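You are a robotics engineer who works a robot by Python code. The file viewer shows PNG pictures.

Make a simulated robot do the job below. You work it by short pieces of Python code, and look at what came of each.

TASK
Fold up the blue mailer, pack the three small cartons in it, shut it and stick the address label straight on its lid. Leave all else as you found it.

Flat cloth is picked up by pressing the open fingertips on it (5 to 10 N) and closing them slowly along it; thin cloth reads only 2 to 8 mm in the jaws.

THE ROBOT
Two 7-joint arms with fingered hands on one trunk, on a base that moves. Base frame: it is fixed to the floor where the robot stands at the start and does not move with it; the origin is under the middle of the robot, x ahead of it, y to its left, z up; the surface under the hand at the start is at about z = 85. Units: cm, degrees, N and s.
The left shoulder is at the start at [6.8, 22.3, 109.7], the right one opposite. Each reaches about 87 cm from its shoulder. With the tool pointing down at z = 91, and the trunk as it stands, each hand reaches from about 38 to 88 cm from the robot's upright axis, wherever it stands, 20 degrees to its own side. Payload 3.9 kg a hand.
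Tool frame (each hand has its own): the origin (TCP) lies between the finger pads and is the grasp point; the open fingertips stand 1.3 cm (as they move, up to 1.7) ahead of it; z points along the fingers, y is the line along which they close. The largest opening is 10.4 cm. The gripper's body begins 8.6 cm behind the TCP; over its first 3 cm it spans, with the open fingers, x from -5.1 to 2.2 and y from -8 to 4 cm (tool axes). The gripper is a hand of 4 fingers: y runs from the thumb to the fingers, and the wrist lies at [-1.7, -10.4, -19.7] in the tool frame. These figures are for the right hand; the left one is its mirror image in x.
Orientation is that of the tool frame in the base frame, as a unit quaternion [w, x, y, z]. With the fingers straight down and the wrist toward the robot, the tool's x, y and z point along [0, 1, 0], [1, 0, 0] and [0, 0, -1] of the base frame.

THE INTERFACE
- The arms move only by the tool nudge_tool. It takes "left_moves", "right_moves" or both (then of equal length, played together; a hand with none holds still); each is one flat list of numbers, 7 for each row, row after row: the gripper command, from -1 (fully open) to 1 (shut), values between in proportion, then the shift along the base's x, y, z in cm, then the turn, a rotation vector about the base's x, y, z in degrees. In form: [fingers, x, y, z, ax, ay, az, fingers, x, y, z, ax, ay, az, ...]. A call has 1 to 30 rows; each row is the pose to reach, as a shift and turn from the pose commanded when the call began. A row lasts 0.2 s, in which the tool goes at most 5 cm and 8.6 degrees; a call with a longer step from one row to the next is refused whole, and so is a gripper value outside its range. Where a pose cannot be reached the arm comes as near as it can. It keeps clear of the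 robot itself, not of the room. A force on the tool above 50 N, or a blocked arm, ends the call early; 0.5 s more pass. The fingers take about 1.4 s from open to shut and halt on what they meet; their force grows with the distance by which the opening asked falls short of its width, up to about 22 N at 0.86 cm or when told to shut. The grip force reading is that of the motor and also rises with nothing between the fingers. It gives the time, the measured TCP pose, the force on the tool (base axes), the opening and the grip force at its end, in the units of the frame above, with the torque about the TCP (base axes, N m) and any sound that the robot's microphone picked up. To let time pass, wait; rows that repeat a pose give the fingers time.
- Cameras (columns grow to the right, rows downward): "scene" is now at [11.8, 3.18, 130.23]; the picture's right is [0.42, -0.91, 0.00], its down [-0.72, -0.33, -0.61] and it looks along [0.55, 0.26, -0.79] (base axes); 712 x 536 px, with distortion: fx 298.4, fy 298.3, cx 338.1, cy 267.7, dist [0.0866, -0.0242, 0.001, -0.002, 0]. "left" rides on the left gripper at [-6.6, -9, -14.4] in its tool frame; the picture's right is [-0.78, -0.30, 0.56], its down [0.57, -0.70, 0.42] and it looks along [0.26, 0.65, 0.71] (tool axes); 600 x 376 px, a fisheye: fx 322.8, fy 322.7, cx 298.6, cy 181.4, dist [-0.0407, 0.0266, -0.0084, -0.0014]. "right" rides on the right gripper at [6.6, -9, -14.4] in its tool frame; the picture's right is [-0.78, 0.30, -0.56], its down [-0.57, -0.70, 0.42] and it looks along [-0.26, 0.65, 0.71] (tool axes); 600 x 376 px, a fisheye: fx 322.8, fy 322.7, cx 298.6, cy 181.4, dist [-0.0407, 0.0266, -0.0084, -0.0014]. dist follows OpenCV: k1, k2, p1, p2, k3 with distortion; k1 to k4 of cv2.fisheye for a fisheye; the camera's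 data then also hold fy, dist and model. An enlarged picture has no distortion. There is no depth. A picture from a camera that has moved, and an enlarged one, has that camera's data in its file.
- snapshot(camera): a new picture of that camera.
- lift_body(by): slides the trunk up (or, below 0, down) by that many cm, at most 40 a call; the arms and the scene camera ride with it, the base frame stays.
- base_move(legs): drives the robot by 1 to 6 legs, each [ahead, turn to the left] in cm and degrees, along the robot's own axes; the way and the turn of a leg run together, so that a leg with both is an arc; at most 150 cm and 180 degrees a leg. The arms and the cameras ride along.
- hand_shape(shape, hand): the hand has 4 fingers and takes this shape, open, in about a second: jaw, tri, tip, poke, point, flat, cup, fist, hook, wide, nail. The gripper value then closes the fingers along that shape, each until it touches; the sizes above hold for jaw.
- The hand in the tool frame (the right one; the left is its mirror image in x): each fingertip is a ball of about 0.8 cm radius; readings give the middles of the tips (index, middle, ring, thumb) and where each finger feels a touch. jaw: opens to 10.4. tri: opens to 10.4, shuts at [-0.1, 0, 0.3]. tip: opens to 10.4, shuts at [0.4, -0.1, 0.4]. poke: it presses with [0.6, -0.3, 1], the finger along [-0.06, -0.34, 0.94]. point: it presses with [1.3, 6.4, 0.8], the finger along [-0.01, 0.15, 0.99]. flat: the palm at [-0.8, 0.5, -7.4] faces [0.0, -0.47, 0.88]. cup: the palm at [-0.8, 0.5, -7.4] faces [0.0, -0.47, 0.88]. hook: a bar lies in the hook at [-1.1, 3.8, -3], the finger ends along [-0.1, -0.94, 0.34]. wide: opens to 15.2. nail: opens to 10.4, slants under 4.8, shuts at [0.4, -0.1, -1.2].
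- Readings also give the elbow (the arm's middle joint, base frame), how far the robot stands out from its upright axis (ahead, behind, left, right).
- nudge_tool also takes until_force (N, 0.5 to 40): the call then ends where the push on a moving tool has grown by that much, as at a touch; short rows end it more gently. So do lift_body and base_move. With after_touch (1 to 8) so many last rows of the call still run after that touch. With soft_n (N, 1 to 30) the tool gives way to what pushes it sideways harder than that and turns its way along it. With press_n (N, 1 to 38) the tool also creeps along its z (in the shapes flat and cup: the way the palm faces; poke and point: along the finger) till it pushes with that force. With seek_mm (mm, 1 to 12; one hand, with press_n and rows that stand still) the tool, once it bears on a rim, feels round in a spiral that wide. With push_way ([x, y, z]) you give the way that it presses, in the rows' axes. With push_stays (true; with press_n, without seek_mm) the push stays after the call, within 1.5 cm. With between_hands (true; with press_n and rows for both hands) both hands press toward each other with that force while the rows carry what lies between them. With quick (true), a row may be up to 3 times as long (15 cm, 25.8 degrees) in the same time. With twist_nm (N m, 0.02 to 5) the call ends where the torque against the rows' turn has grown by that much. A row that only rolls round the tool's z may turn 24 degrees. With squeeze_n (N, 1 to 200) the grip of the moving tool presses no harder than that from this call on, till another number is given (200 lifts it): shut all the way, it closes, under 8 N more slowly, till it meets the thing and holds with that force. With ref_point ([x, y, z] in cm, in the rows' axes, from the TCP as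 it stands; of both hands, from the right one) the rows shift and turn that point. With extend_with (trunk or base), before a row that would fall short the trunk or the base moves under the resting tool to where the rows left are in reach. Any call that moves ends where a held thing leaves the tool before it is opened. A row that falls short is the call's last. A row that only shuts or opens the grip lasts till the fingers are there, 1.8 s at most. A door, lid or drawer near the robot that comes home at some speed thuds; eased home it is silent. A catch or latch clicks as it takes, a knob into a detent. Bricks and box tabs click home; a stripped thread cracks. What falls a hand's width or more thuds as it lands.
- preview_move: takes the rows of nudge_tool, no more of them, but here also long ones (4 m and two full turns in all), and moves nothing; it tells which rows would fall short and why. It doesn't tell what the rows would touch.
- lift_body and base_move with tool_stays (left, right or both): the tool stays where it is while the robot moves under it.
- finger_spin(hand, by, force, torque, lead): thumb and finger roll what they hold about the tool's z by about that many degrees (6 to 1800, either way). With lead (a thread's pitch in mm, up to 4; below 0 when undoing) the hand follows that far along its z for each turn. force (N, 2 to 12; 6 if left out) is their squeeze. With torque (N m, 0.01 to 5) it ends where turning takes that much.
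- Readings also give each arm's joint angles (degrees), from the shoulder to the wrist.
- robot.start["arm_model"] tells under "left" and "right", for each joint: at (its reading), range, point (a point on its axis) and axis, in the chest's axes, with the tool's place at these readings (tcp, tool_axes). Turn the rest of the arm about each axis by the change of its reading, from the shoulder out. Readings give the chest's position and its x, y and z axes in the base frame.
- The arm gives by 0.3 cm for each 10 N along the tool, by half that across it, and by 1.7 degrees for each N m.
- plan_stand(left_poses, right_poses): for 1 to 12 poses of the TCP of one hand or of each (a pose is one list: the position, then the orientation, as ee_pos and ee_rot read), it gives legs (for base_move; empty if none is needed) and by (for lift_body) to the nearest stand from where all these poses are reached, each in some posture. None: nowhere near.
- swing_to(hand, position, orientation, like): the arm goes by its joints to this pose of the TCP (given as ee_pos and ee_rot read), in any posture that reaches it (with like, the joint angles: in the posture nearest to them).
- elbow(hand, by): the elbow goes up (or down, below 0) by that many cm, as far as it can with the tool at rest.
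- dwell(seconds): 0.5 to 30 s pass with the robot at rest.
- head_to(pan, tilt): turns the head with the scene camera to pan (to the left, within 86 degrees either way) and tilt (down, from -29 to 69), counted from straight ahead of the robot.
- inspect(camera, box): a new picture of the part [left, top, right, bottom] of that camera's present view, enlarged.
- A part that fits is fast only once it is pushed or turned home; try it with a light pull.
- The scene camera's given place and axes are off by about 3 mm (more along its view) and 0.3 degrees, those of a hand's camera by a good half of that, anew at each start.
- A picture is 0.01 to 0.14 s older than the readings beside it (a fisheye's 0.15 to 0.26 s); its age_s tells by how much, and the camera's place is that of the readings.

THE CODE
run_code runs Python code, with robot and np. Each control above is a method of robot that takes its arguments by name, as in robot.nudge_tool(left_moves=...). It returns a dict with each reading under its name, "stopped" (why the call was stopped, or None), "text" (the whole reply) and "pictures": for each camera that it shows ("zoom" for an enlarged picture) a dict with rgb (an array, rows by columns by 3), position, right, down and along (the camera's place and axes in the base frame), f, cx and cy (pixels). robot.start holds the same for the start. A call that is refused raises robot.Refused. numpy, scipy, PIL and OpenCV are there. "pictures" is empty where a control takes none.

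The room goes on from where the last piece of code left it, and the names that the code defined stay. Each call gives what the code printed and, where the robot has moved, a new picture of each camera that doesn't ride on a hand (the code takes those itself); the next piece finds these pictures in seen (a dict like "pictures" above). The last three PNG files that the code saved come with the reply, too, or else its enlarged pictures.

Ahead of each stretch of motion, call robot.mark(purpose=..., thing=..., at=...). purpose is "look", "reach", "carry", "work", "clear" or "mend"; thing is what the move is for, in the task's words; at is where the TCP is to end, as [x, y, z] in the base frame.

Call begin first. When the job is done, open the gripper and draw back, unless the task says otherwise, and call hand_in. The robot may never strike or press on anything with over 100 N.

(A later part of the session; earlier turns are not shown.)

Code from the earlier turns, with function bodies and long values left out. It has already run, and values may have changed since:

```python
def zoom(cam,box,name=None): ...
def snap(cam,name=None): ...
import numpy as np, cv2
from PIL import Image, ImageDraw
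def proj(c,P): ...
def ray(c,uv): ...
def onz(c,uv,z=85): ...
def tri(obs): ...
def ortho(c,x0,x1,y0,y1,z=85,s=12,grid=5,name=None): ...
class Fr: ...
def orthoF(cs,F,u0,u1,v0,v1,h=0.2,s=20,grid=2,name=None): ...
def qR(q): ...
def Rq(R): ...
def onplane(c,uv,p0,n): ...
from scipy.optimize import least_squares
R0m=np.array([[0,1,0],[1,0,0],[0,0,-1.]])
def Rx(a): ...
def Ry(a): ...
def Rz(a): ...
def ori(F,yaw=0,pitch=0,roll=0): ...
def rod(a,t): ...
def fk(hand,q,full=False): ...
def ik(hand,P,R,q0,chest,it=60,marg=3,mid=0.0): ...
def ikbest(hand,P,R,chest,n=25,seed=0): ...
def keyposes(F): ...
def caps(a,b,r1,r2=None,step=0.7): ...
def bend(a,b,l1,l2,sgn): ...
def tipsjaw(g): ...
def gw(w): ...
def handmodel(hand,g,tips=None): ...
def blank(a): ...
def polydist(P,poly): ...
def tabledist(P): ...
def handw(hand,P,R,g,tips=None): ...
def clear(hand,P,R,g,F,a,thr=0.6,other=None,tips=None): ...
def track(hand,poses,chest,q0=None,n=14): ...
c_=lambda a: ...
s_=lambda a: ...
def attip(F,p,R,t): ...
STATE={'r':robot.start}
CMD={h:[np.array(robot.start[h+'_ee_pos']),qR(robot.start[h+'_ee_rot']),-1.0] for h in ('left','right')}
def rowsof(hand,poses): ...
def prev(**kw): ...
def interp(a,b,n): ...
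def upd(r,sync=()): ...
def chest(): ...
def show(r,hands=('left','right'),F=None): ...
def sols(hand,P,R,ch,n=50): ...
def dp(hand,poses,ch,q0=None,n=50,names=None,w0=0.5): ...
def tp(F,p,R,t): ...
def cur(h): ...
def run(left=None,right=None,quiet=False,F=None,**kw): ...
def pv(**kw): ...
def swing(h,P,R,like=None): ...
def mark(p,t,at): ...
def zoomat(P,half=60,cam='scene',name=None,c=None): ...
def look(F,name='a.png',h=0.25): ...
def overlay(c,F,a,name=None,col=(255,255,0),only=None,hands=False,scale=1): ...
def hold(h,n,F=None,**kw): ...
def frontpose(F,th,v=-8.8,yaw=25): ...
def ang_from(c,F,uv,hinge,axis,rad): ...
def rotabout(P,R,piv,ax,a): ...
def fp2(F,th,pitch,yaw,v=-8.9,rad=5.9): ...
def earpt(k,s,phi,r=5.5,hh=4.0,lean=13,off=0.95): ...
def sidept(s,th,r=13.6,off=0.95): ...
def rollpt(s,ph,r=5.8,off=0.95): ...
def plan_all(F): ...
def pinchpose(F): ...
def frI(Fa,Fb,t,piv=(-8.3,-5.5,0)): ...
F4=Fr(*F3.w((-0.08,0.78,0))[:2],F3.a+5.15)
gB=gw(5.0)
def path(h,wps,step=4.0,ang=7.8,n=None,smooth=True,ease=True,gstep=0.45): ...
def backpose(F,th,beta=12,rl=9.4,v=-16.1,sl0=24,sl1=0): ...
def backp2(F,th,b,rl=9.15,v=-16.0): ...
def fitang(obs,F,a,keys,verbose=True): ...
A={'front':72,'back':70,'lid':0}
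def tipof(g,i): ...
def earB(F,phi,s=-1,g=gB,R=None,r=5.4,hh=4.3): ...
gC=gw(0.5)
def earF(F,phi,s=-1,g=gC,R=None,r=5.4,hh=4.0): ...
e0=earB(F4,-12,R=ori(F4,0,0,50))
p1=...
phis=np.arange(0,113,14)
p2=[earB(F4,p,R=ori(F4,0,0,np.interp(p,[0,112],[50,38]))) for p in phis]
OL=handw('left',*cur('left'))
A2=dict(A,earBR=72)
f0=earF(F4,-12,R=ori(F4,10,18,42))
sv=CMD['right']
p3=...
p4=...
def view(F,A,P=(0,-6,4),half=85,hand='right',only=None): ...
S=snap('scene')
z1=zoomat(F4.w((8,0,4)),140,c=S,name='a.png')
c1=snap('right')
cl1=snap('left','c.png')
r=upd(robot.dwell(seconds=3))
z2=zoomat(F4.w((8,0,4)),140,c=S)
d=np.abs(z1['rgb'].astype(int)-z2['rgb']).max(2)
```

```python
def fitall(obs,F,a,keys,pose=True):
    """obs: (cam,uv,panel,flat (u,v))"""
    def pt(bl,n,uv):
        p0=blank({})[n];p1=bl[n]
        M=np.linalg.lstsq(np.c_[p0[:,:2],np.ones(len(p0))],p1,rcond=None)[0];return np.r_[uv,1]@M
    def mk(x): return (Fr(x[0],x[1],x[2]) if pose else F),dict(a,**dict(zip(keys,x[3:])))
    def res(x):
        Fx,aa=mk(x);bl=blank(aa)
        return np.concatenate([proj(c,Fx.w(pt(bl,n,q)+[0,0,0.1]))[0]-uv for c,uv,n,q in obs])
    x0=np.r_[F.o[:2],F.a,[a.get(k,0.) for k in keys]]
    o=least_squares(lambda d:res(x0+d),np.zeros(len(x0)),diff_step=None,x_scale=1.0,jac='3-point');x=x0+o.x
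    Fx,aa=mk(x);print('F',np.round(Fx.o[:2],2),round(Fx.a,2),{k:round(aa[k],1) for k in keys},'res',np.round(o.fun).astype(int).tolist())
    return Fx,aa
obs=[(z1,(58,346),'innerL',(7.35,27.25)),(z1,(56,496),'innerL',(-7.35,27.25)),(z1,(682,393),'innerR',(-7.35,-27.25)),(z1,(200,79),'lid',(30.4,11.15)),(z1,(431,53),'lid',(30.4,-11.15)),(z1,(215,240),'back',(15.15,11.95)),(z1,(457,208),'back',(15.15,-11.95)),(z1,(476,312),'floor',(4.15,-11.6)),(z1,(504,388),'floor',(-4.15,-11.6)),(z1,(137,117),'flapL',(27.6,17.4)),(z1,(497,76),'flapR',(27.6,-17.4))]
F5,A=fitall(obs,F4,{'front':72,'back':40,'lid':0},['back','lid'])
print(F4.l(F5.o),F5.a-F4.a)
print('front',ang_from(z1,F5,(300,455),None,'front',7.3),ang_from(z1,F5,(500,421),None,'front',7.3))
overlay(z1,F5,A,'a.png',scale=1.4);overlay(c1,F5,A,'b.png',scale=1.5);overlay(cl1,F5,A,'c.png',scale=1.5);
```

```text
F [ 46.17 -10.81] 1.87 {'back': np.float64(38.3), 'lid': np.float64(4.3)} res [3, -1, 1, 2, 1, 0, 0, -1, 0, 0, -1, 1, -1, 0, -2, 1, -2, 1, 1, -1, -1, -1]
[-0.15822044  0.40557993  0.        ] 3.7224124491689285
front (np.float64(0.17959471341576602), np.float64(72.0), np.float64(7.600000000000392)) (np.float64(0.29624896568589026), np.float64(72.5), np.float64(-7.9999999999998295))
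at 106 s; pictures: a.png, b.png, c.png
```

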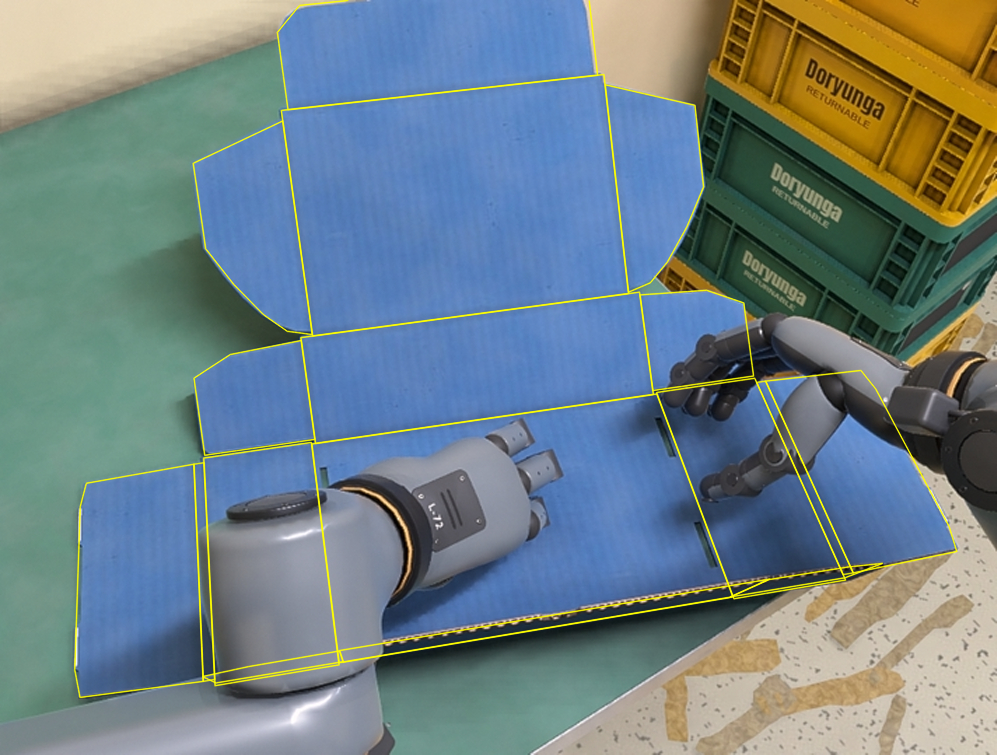

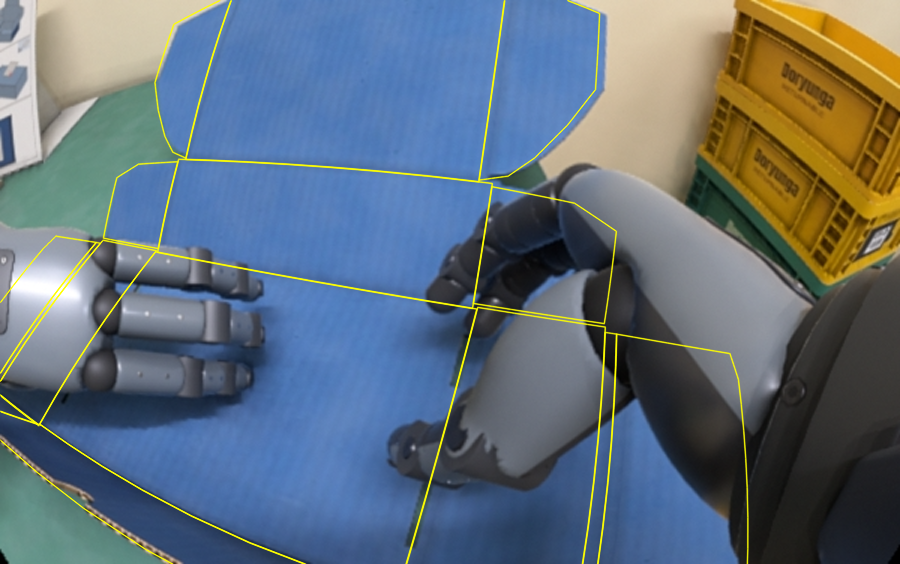

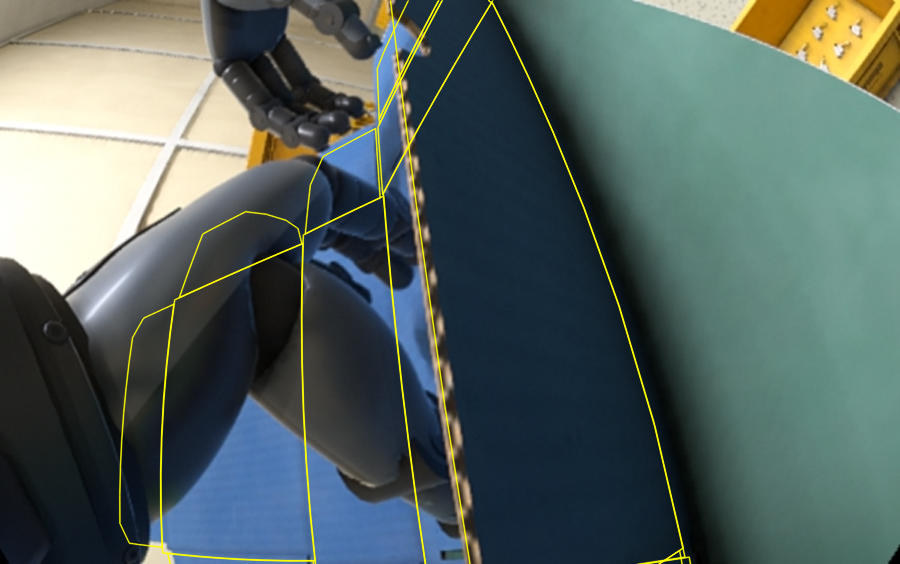

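```python
A.update(front=72)
def backp3(F,th,b,rl=9.15,v=-15.9,sl=0):
    a=th+b;R=F.R@Ry(-a)@Rz(-sl)@Ry(90)@Rx(90)@R0m
    return F.w((7.87+7.28*c_(th)+rl*c_(a),v,0.15+7.28*s_(th)+rl*s_(a)))-R@np.array([0,0,.35]),R
Pb,Rb=backp3(F5,39,3,sl=12)
upd(STATE['r'],('left',))
RL2=ori(F5,-5,1.5,0);PL2=F5.w((0,24.3,1.4))
pr=path('right',[(F5.w((5,-19,8)),ori(F5,0,-10,55),gB),(Pb-Rb[:,2]*5+F5.d((-1.5,0,0.5)),Rb,gB),(Pb,Rb,gB)],step=3.2)
pl=path('left',[(cur('left')[0]+F5.d((0.2,1,1.8)),ori(F5,-70,3,26),-1),(F5.w((0,17,3.5)),ori(F5,-35,2,10),-1),(PL2+[0,0,1.6],RL2,-1),(PL2+[0,0,0.4],RL2,-1)],step=3.2)
n=max(len(pl),len(pr));pl+=[pl[-1]]*(n-len(pl));pr+=[pr[-1]]*(n-len(pr))
for a,b in zip(pl,pr): print(clear('left',*a,F5,A,thr=1),clear('right',*b,F5,A,thr=1,other=handw('left',*a)))
ths=np.r_[np.arange(45,152,7.5),155]
ov=[(*backp3(F5,t,np.interp(t,[40,70,130,155],[3,6,6,2]),sl=np.interp(t,[40,90],[12,0])),1) for t in ths]
OL=handw('left',PL2,RL2,-1)
for t,p in list(zip(ths,ov))[8:]: print(t,clear('right',*p,F5,dict(A,back=t,lid=np.interp(t,[130,155],[6,2])),thr=1.5),clear('left',PL2,RL2,-1,F5,dict(A,back=t,lid=5),thr=1.5))
pv(left=pl,right=pr+ov)
```

```text
[] []
[] []
[] []
[] []
[] []
[] []
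[] []
[] []
[] []
[] []
['innerL/thumb 0.5', 'table/thumb 0.7'] []
['innerL/thumb 0.5', 'table/thumb 0.7'] []
['innerL/thumb 0.5', 'table/thumb 0.7'] []
105.0 ['flapR/middle -0.1'] ['innerL/thumb 0.1', 'table/thumb 0.3']
112.5 ['flapR/middle -0.1'] ['innerL/thumb 0.1', 'table/thumb 0.3']
120.0 ['flapR/index -0.1'] ['innerL/thumb 0.1', 'table/thumb 0.3']
127.5 ['flapR/middle -0.1'] ['innerL/thumb 0.1', 'table/thumb 0.3']
135.0 ['flapR/middle -0.1'] ['innerL/thumb 0.1', 'table/thumb 0.3']
142.5 ['flapR/index -0.1', 'innerR/wrist 0.8'] ['innerL/thumb 0.1', 'table/thumb 0.3']
150.0 ['earFR/thumbM 0.6', 'flapR/index -0.1', 'innerR/wrist -0.1'] ['innerL/thumb 0.1', 'table/thumb 0.3']
155.0 ['earFR/thumbM -0.1', 'flapR/middle -0.1', 'innerR/wrist -0.3'] ['innerL/thumb 0.1', 'table/thumb 0.3']
left 13 ['every row is in reach']
right 29 ['every row is in reach']
at 108 s; pictures: scene
```

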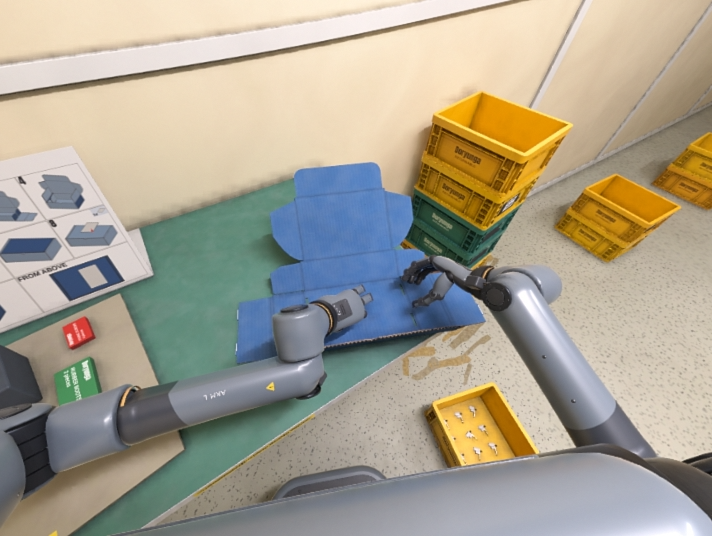

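```python
def backp3(F,th,b,rl=8.4,v=-15.9,sl=0,tilt=0):
    a=th+b;R=F.R@Ry(-a)@Rz(-sl)@Ry(90)@Rx(90)@R0m@Rx(tilt)
    return F.w((7.87+7.28*c_(th)+rl*c_(a),v,0.15+7.28*s_(th)+rl*s_(a)))-R@np.array([0,0,.35]),R
for tl in (-6,6): print(tl,clear('right',*backp3(F5,155,2,tilt=tl),1,F5,dict(A,back=155,lid=2),thr=2))
Pb,Rb=backp3(F5,39,3,sl=12)
pr=path('right',[(F5.w((5,-19,8)),ori(F5,0,-10,55),gB),(Pb-Rb[:,2]*5+F5.d((-1.5,0,0.5)),Rb,gB),(Pb,Rb,gB)],step=3.2)
pl=path('left',[(cur('left')[0]+F5.d((0.2,1,1.8)),ori(F5,-70,3,26),-1),(F5.w((0,17,3.5)),ori(F5,-35,2,10),-1),(PL2+[0,0,1.6],RL2,-1),(PL2+[0,0,0.4],RL2,-1)],n=len(pr))
mark('mend','blue mailer back wall',Pb)
r=run(left=pl,right=pr,F=F5)
r=run(left=[cur('left')]*4,press_n=22,push_way=[0,0,-1],push_stays=True,F=F5)
z,c=view(F5,A,(8,0,4),140)
```

```text
-6 ['earFR/thumbP 0.0', 'flapR/ring -0.1', 'sideR/thumbP 1.7', 'spineR/thumbP 1.5', 'innerR/palm -1.3', 'table/palm 1.8']
6 ['earFR/thumbM 0.8', 'flapR/index -0.1', 'innerR/wrist 0.2']
t 111.5 stopped None {}
left pos [45.38, 13.73, 86.23] [1.000e-02 2.455e+01 1.230e+00] err [ 0.    0.25 -0.57] aerr 0.7 F [-2.1, 1.0, 10.3] w 9.23 gf 0.0 q [2, 44, -46, 126, -2, -70, 59] {'left_touch': [None, [1.52, 6.17, 1.15], None, [0.0, -6.02, 0.83]]}
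right pos [66.46, -26.48, 95.52] [ 19.77 -16.33  10.52] err [ 0.05 -0.08  0.22] aerr 0.5 F [0.1, 0.6, -0.3] w 4.89 gf 0.0 q [26, 30, 7, 64, 93, -72, 58] {}
t 112.8 stopped None {}
left pos [45.26, 13.54, 86.37] [-0.11 24.36  1.37] err [0. 0. 0.] aerr 0.0 F [-4.5, 1.7, 23.0] w 9.07 gf 0.0 q [2, 44, -46, 126, -2, -70, 60] {'left_mean force': [-3.1, 2.04, 19.61], 'left_touch': [None, [1.32, 6.36, 1.23], None, [-0.32, -6.69, 0.78]]}
right pos [66.32, -26.49, 95.53] [ 19.63 -16.33  10.53] err [-0.09 -0.09  0.23] aerr 0.4 F [0.2, -0.4, -0.1] w 4.89 gf 0.0 q [26, 30, 7, 64, 93, -72, 58] {'right_mean force': [-0.09, 0.14, 0.22]}
at 113 s; pictures: scene, a.png, b.png
```

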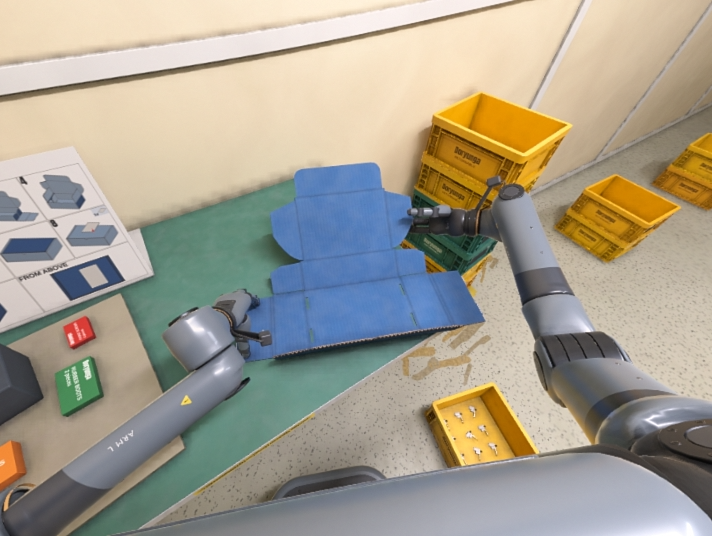

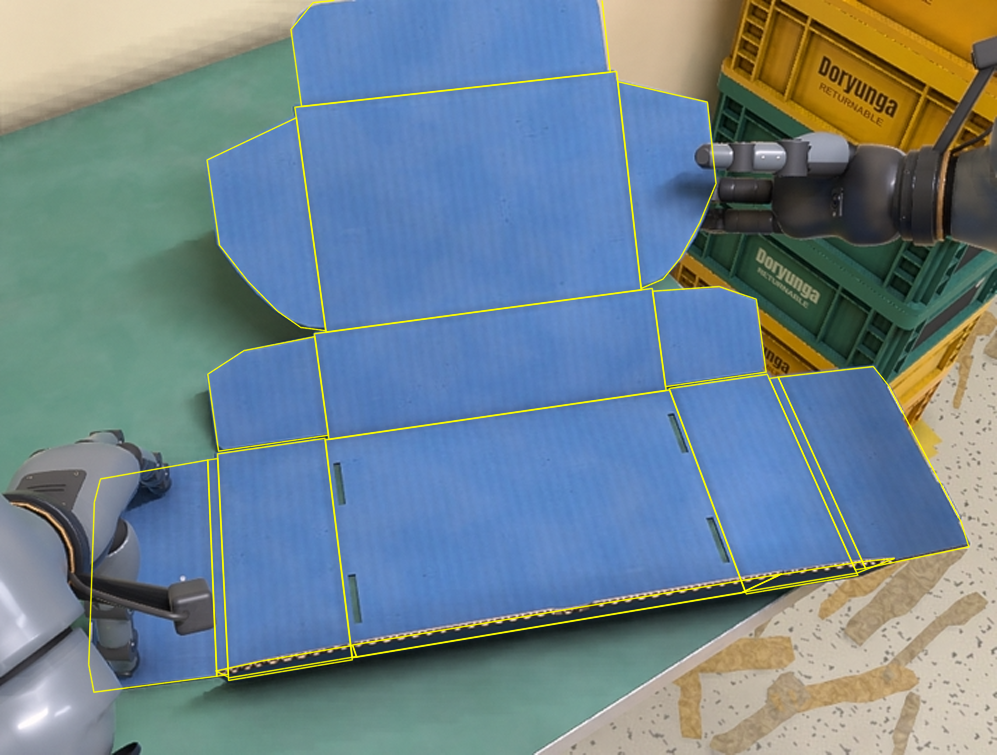

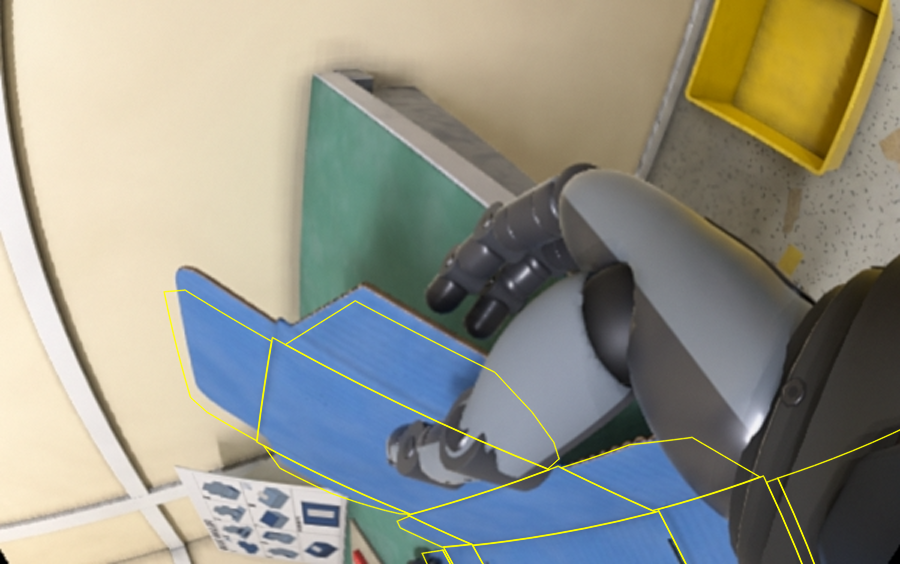

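```python
mark('work','blue mailer back wall',backp3(F5,155,2)[0])
Pb,Rb=backp3(F5,39,1,sl=12,v=-15.6)
r=run(right=[(Pb,Rb,0.3),(Pb,Rb,1)],squeeze_n=14,F=F5)
def ovp(t): return (*backp3(F5,t,np.interp(t,[39,70,130,155],[1,5,5,2]),sl=np.interp(t,[39,90],[12,0]),v=-15.6,rl=np.interp(t,[39,60],[8.4,8.25]),tilt=np.interp(t,[120,155],[0,7])),1)
r=run(right=[ovp(t) for t in (43,49,55,62,69,76,83,90,97,105,113,120)],F=F5)
z,c=view(F5,dict(A,back=120,lid=5),(0,0,8),140)
```

```text
t 116.2 stopped None {}
left pos [45.28, 13.54, 86.38] [-0.09 24.36  1.38] err [0.02 0.   0.01] aerr 0.2 F [-4.3, 3.5, 22.4] w 9.08 gf 0.2 q [2, 44, -46, 126, -2, -70, 59] {'left_touch': [None, [1.52, 6.35, 1.21], None, [-0.39, -6.56, 0.83]]}
right pos [66.71, -26.15, 95.17] [ 20.03 -16.01  10.17] err [ 0.12 -0.06  0.09] aerr 0.6 F [-0.5, -0.3, 0.5] w 0.0 gf 14.5 q [26, 30, 6, 63, 92, -72, 60] {'right_touch': [[0.72, -0.18, 0.42], [-1.05, -0.15, 0.22], [-2.96, -0.24, 0.11], [0.09, -0.46, 0.32]]}
t 119.2 stopped None {}
left pos [45.31, 13.54, 86.37] [-0.06 24.36  1.37] err [0.05 0.   0.  ] aerr 0.2 F [-3.2, 2.7, 21.4] w 9.07 gf 0.0 q [2, 44, -46, 126, -2, -70, 59] {'left_touch': [None, [1.4, 6.3, 1.22], None, [-0.42, -6.52, 0.8]]}
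right pos [46.31, -27.0, 98.55] [ -0.39 -16.19  13.55] err [ 0.12 -0.24  0.34] aerr 0.7 F [-1.0, 0.1, 4.6] w 0.0 gf 14.3 q [0, 12, 32, 87, 120, -91, -26] {'right_touch': [[0.71, -0.18, 0.39], [-1.05, -0.27, 0.25], [-2.97, -0.18, 0.06], [0.01, -0.5, 0.28]]}
at 120 s; pictures: scene, a.png, b.png
```

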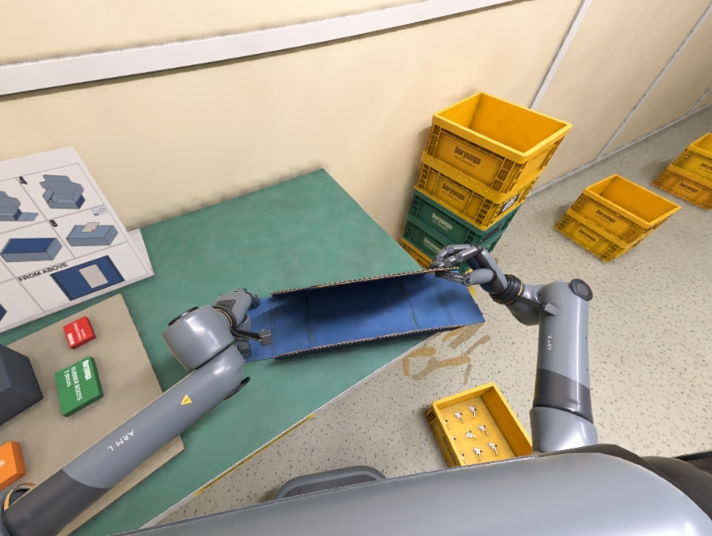

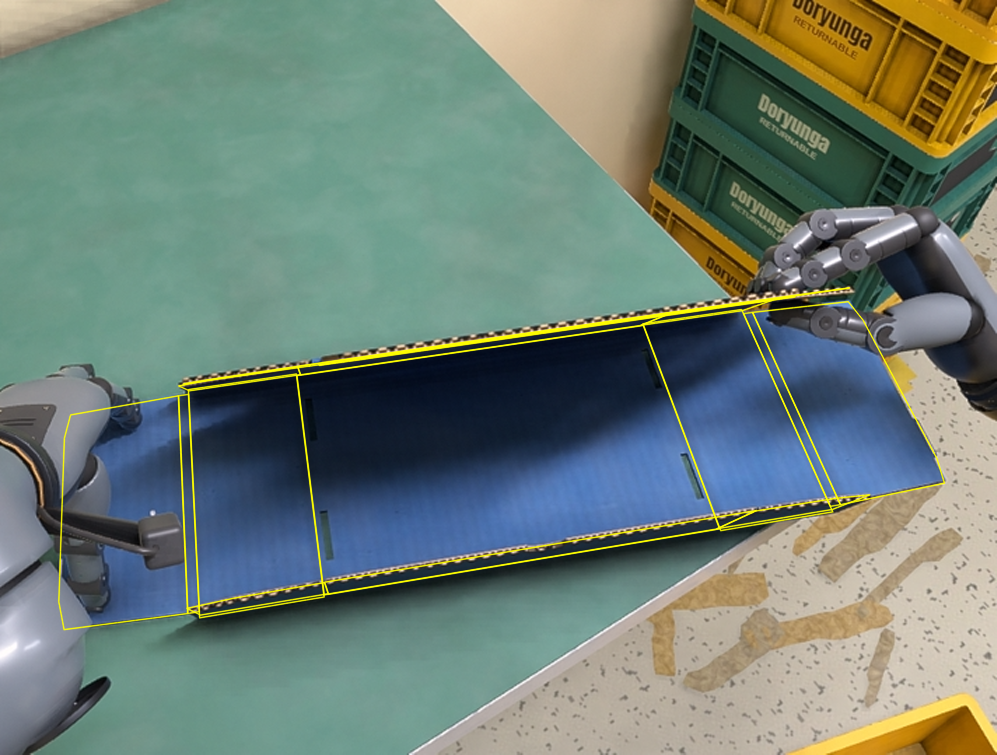

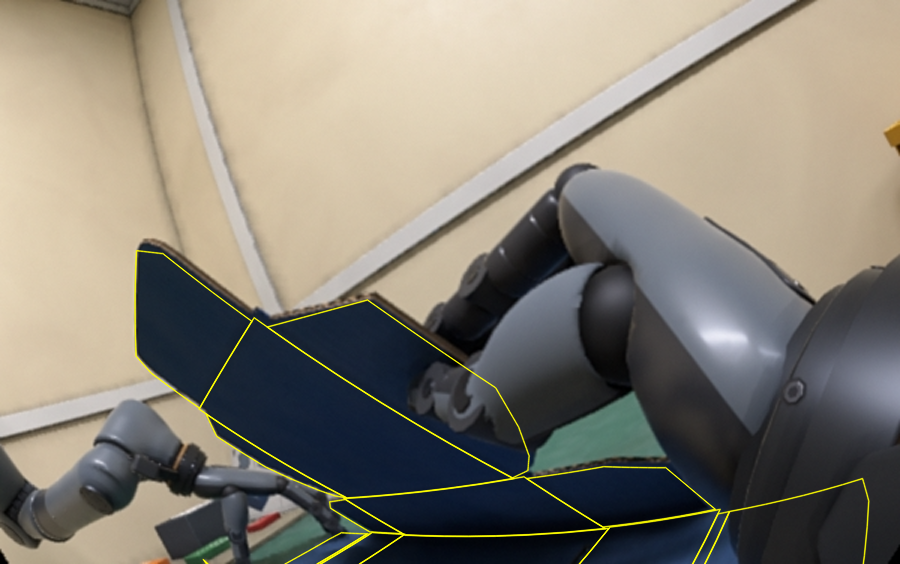

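```python
def ovp(t): return (*backp3(F5,t,np.interp(t,[39,70,130,155],[1,5,5,2]),sl=0,v=-15.6,rl=np.interp(t,[120,135],[8.25,8.4]),tilt=np.interp(t,[120,155],[0,7])),1)
r=run(right=[ovp(t) for t in (126,133,140,146,151,155)],F=F5);print(r['right_ft_torque'])
z,c=view(F5,dict(A,back=155,lid=2),(0,0,4),120)
```

```text
t 123.4 stopped None {}
left pos [45.25, 13.61, 86.32] [-0.12 24.43  1.32] err [-0.01  0.07 -0.05] aerr 0.3 F [-3.4, 1.6, 21.9] w 9.13 gf 0.0 q [2, 44, -46, 126, -2, -70, 59] {'left_touch': [None, [1.37, 6.26, 1.26], None, [-0.35, -6.6, 0.8]]}
right pos [40.56, -27.08, 91.87] [ -6.14 -16.08   6.87] err [ 0.31 -0.13  0.32] aerr 1.3 F [5.4, 1.1, 7.1] w 0.0 gf 14.1 q [4, 20, 26, 65, 131, -113, -67] {'right_touch': [[0.59, -0.21, 0.51], [-1.23, -0.01, 0.57], [-3.05, 0.04, 0.18], [-0.04, -0.59, 0.0]]}
[-0.05, -0.14, -0.16]
at 124 s; pictures: scene, a.png, b.png
```

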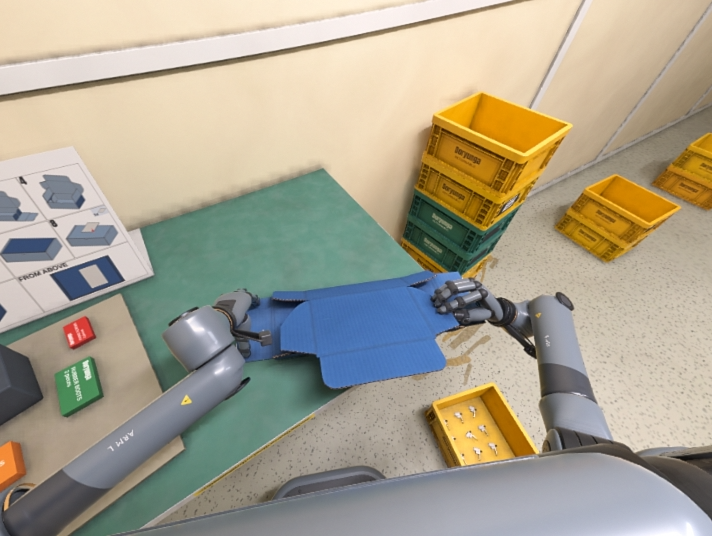

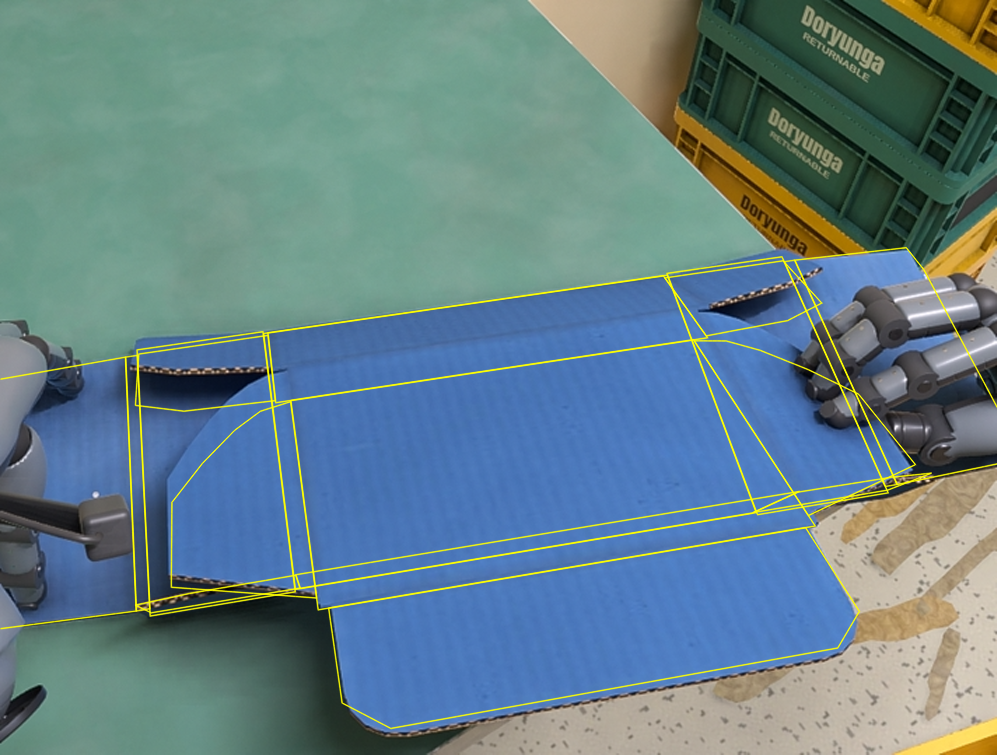

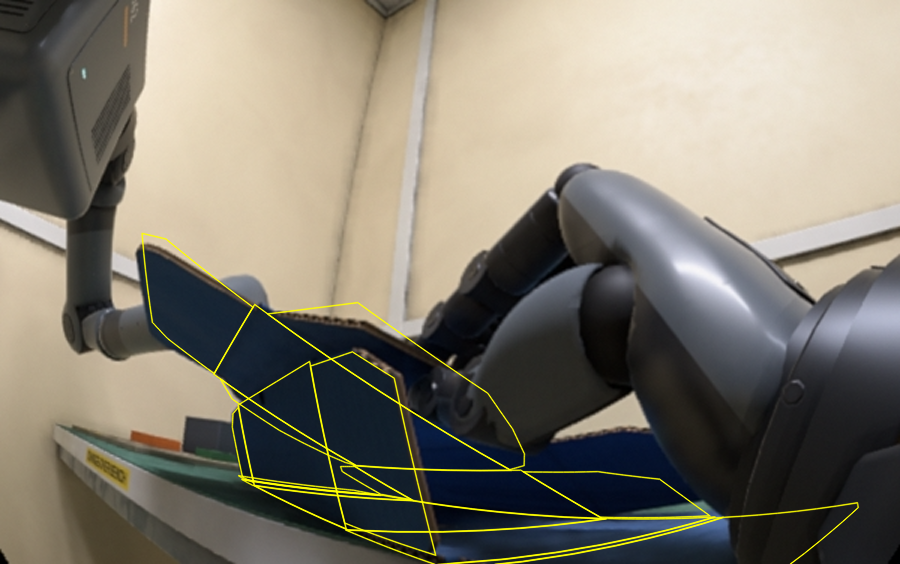

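```python
def rp(t,b=0,g=1): return (*backp3(F5,t,b,sl=0,v=-15.6,rl=8.35,tilt=np.interp(t,[120,155],[0,7])),g)
seq=[rp(t,b) for t,b in ((149,3),(142,4),(134,4),(126,4),(118,4),(110,4),(102,3),(94,3),(86,2),(78,2),(71,2),(66,2))]
Pe,Re,_=seq[-1]
mark('work','blue mailer back wall',Pe)
r=run(right=seq+[(Pe,Re,0.4),(Pe-Re[:,2]*0.5,Re,-0.3)],F=F5)
z,c=view(F5,dict(A,back=64,lid=3),(5,0,6),140)
```

```text
Traceback (most recent call last):
  File "code53", line 6, in <module>
    r=run(right=seq+[(Pe,Re,0.4),(Pe-Re[:,2]*0.5,Re,-0.3)],F=F5)
  File "code15", line 28, in run
    r=robot.nudge_tool(**{h+'_moves':rowsof(h,p[i:i+sz]) for h,p in D.items()},**kw);upd(r)
Refused: row 7 steps farther than a row can; nothing moved
at 124 s; pictures: scene
```

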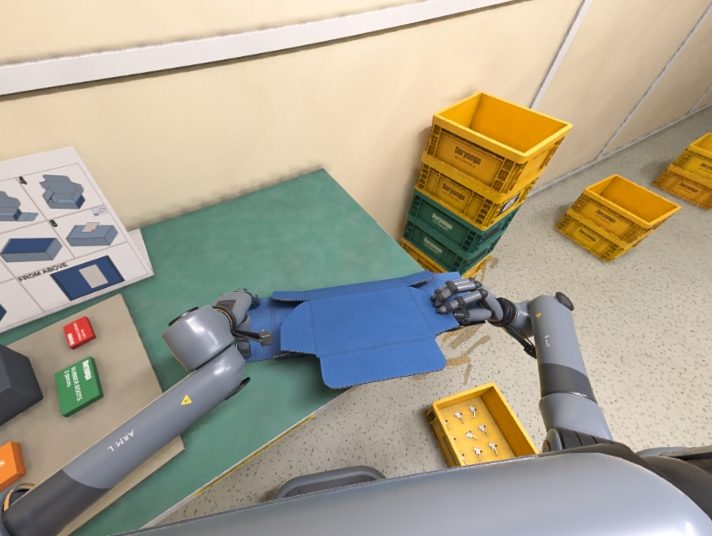

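```python
seq=[rp(t,np.interp(t,[66,110,150],[2,4,3])) for t in np.linspace(149,66,12)]
Pe,Re,_=seq[-1]
r=run(right=seq+[(Pe,Re,0.4),(Pe-Re[:,2]*0.5,Re,-0.3)],F=F5)
z,c=view(F5,dict(A,back=64,lid=3),(5,0,6),140)
```

```text
t 130.4 stopped None {}
left pos [45.27, 13.6, 86.32] [-0.1  24.42  1.32] err [ 0.01  0.06 -0.05] aerr 0.3 F [-1.6, 2.1, 22.0] w 9.13 gf 0.0 q [2, 44, -46, 126, -2, -70, 59] {'left_touch': [None, [1.4, 6.28, 1.21], None, [-0.29, -6.58, 0.8]]}
right pos [60.82, -26.96, 99.66] [ 14.11 -16.62  14.66] err [ 0.16 -0.17  0.12] aerr 0.3 F [0.4, -0.2, -0.2] w 6.24 gf 0.0 q [14, 42, 0, 81, 113, -62, 33] {}
at 131 s; pictures: scene, a.png, b.png
```

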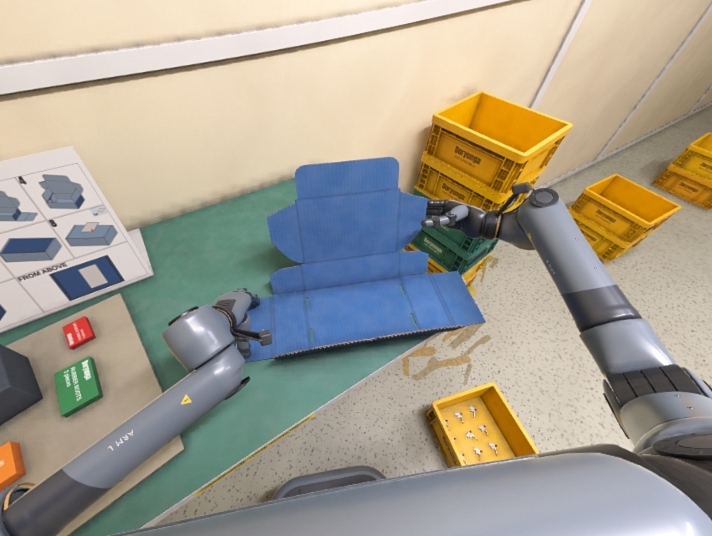

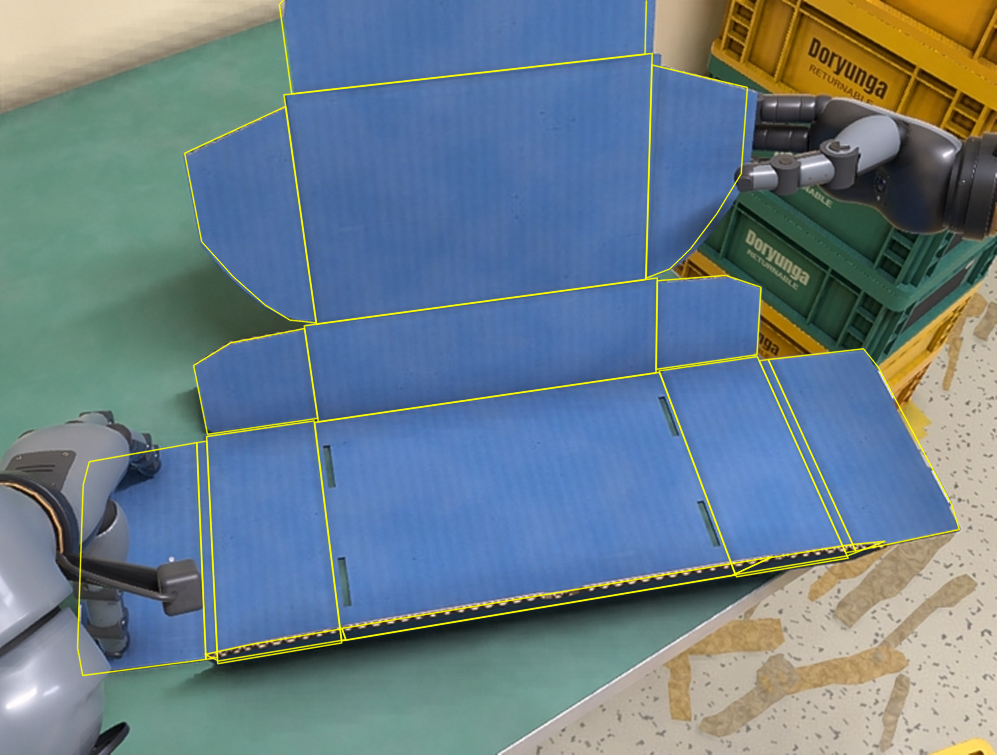

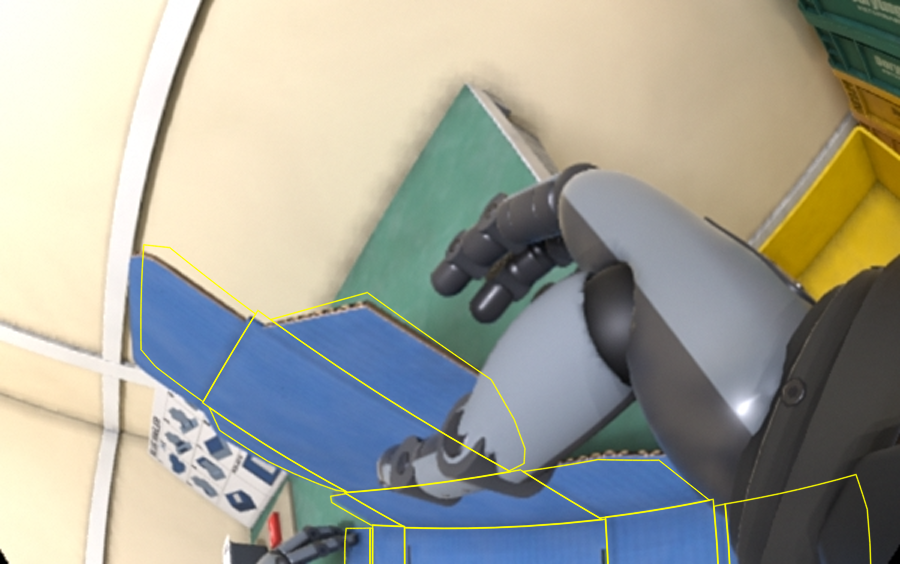

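```python
k=1.4
obs=[(z,(285/k,94/k),'lid',(30.4,11.15)),(z,(661/k,53/k),'lid',(30.4,-11.15)),(z,(305/k,326/k),'back',(15.15,11.95)),(z,(655/k,277/k),'back',(15.15,-11.95)),(z,(184/k,153/k),'flapL',(27.6,17.4)),(z,(958/k,529/k),'innerR',(-7.35,-27.25)),(z,(667/k,416/k),'floor',(4.15,-11.6)),(z,(708/k,524/k),'floor',(-4.15,-11.6)),(z,(328/k,466/k),'floor',(4.15,11.6)),(z,(344/k,582/k),'floor',(-4.15,11.6)),
 (c,(258/1.5,324/1.5),'lid',(30.4,-11.15)),(c,(361/1.5,304/1.5),'flapR',(27.6,-17.4)),(c,(655/1.5,452/1.5),'earBR',(13.4,-19.4))]
F5b,A=fitall(obs,F5,dict(A,back=62,lid=9),['back','lid']);A['front']=72
LB=90-A['back']
def earB(F,phi,s=-1,g=gB,R=None,r=5.4,hh=4.3,lean=28):
    t=tipof(g,0)*[-s,1,1];return attip(F,earpt(1,s,phi,r=r,hh=hh,lean=lean),R,t),R,g
def earF(F,phi,s=-1,g=gC,R=None,r=5.4,hh=4.0,lean=18,off=1.1):
    t=tipof(g,0)*[-s,1,1];return attip(F,earpt(-1,s,phi,r=r,hh=hh,lean=lean,off=off),R,t),R,g
I=np.interp
def eB(F,p,s=-1): return earB(F,p,s,R=ori(F,I(p,[60,145],[0,-s*15]),I(p,[0,60,145],[-12,0,22]),-s*I(p,[0,145],[58,38])),hh=I(p,[30,120],[4.6,3.2]),lean=I(p,[-15,20,60,145],[LB,LB-4,LB-3,LB+3]))
e0=eB(F5,-18)
p1=path('right',[(cur('right')[0]+F5.d((0,-4,-0.3)),ori(F5,0,-18,88),gB),(e0[0]+F5.d((0.6,-4,2.0)),e0[1],gB),e0],step=3)
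phis=np.r_[np.arange(-2,145,14.5),143]
p2=[eB(F5,p) for p in phis]
for p in p1: print(np.round(F5.l(p[0]),1),clear('right',*p,F5,A,thr=0.8))
for ph,p in zip(phis,p2): print(ph,np.round(F5.l(p[0]),1),clear('right',*p,F5,dict(A,earBR=max(ph,0)),thr=0.8))
pv(right=p1+p2)
```

```text
F [ 46.18 -10.82] 1.74 {'back': np.float64(61.5), 'lid': np.float64(9.1)} res [0, 3, -4, 2, -1, -2, 1, -1, 0, 2, 1, 0, 0, 0, -1, -1, 1, 0, 0, -1, -5, -2, 1, -1, 3, 2]
[ 14.  -18.7  14.5] []
[ 13.9 -20.6  14.1] []
[ 13.1 -21.1  12.3] []
[ 11.7 -21.4   9.5] []
[ 10.3 -21.6   6.5] []
[  9.5 -21.4   4.6] []
[  9.1 -19.2   3.5] []
[  9.  -17.6   3. ] ['table/middle 0.4']
-2.0 [  7.7 -18.1   3.8] ['earBR/index 0.1', 'table/ring 0.6']
12.5 [  6.3 -18.2   4.3] ['earBR/index -0.2', 'sideR/ring 0.7', 'table/ring 0.8']
27.0 [  5.  -18.    4.8] ['earBR/index -0.2']
41.5 [  3.9 -17.5   5. ] ['earBR/index -0.1']
56.0 [  2.8 -16.6   5.1] ['earBR/index -0.1']
70.5 [  2.2 -15.6   5.2] ['earBR/index -0.0']
85.0 [  1.8 -14.5   5.1] ['earBR/index 0.0']
99.5 [  1.7 -13.3   4.8] ['earBR/index 0.1']
114.0 [  2.  -12.    4.4] ['earBR/index 0.0']
128.5 [  2.6 -10.9   4. ] ['earBR/index -0.0']
143.0 [ 3.5 -9.9  3.4] ['back/ring 0.4', 'earBR/middle -0.3']
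143.0 [ 3.5 -9.9  3.4] ['back/ring 0.4', 'earBR/middle -0.3']
right 20 ['every row is in reach']
at 133 s; pictures: scene
```

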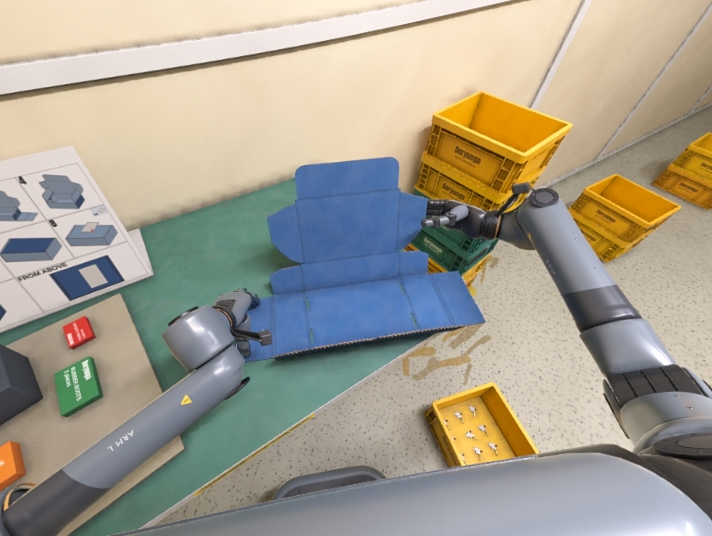

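```python
def eB(F,p,s=-1): return earB(F,p,s,R=ori(F,I(p,[60,145],[0,-s*8]),I(p,[0,60,145],[-12,0,18]),-s*I(p,[0,145],[56,40])),hh=I(p,[-18,30,120],[5.4,4.9,3.4]),lean=I(p,[-15,20,60,145],[LB,LB-4,LB-3,LB+3]))
e0=eB(F5,-18)
p1=path('right',[(cur('right')[0]+F5.d((0,-4,-0.3)),ori(F5,0,-18,88),gB),(e0[0]+F5.d((0.6,-4,2.0)),e0[1],gB),e0],step=3)
mark('reach','blue mailer back right ear',e0[0])
r=run(right=p1,F=F5)
z,c=view(F5,A,(5,-8,4),90)
```

```text
t 135.0 stopped None {}
left pos [45.25, 13.59, 86.32] [-0.12 24.41  1.32] err [-0.01  0.05 -0.05] aerr 0.3 F [-2.2, 2.6, 22.8] w 9.14 gf 0.2 q [2, 44, -46, 126, -2, -70, 59] {'left_touch': [None, [1.32, 6.3, 1.2], None, [-0.3, -6.59, 0.7]]}
right pos [56.32, -28.24, 88.64] [  9.57 -17.76   3.64] err [ 0.17 -0.14 -0.08] aerr 0.6 F [-0.7, -0.4, 0.3] w 4.99 gf 0.1 q [9, 48, -9, 87, 95, -57, 15] {'right_touch': [None, None, [-3.1, 3.32, 0.9], None]}
at 136 s; pictures: scene, a.png, b.png
```

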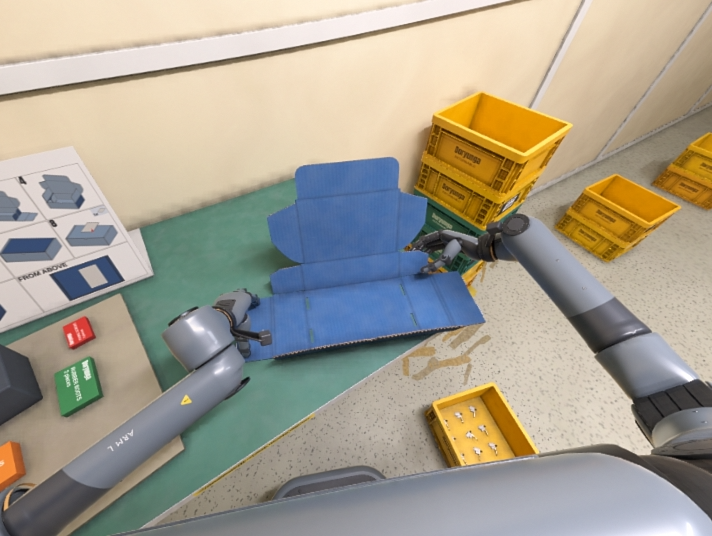

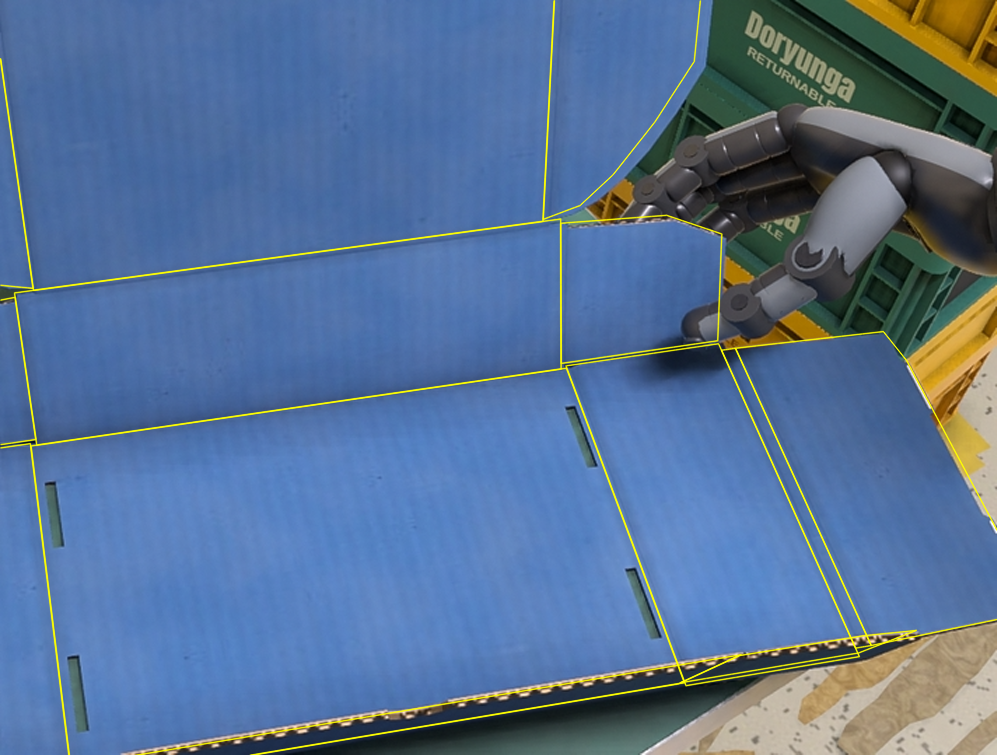

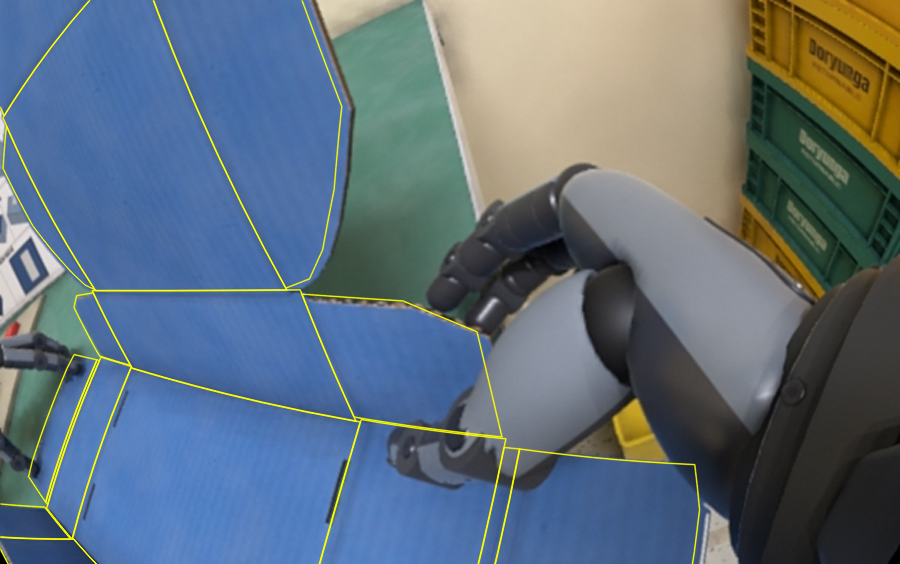

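```python
p2=[eB(F5,p) for p in np.linspace(-4,134,11)]
mark('work','blue mailer back right ear',p2[-1][0])
r=run(right=p2,F=F5)
z,c=view(F5,dict(A,earBR=130),(5,-8,4),70)
```

```text
t 138.6 stopped None {}
left pos [45.26, 13.59, 86.33] [-0.11 24.41  1.33] err [ 0.    0.05 -0.04] aerr 0.4 F [-2.2, 1.8, 21.7] w 9.13 gf 0.1 q [2, 44, -46, 126, -2, -70, 59] {'left_touch': [None, [1.42, 6.29, 1.16], None, [-0.41, -6.64, 0.78]]}
right pos [49.49, -20.92, 89.18] [  2.99 -10.22   4.18] err [ 0.18 -0.03  0.05] aerr 0.4 F [-0.6, 0.1, 1.1] w 4.93 gf 0.0 q [-13, 44, -8, 116, 81, -36, -2] {'right_touch': [[1.32, 3.31, 1.26], [-1.2, 5.07, 0.01], None, None]}
at 139 s; pictures: scene, a.png, b.png
```

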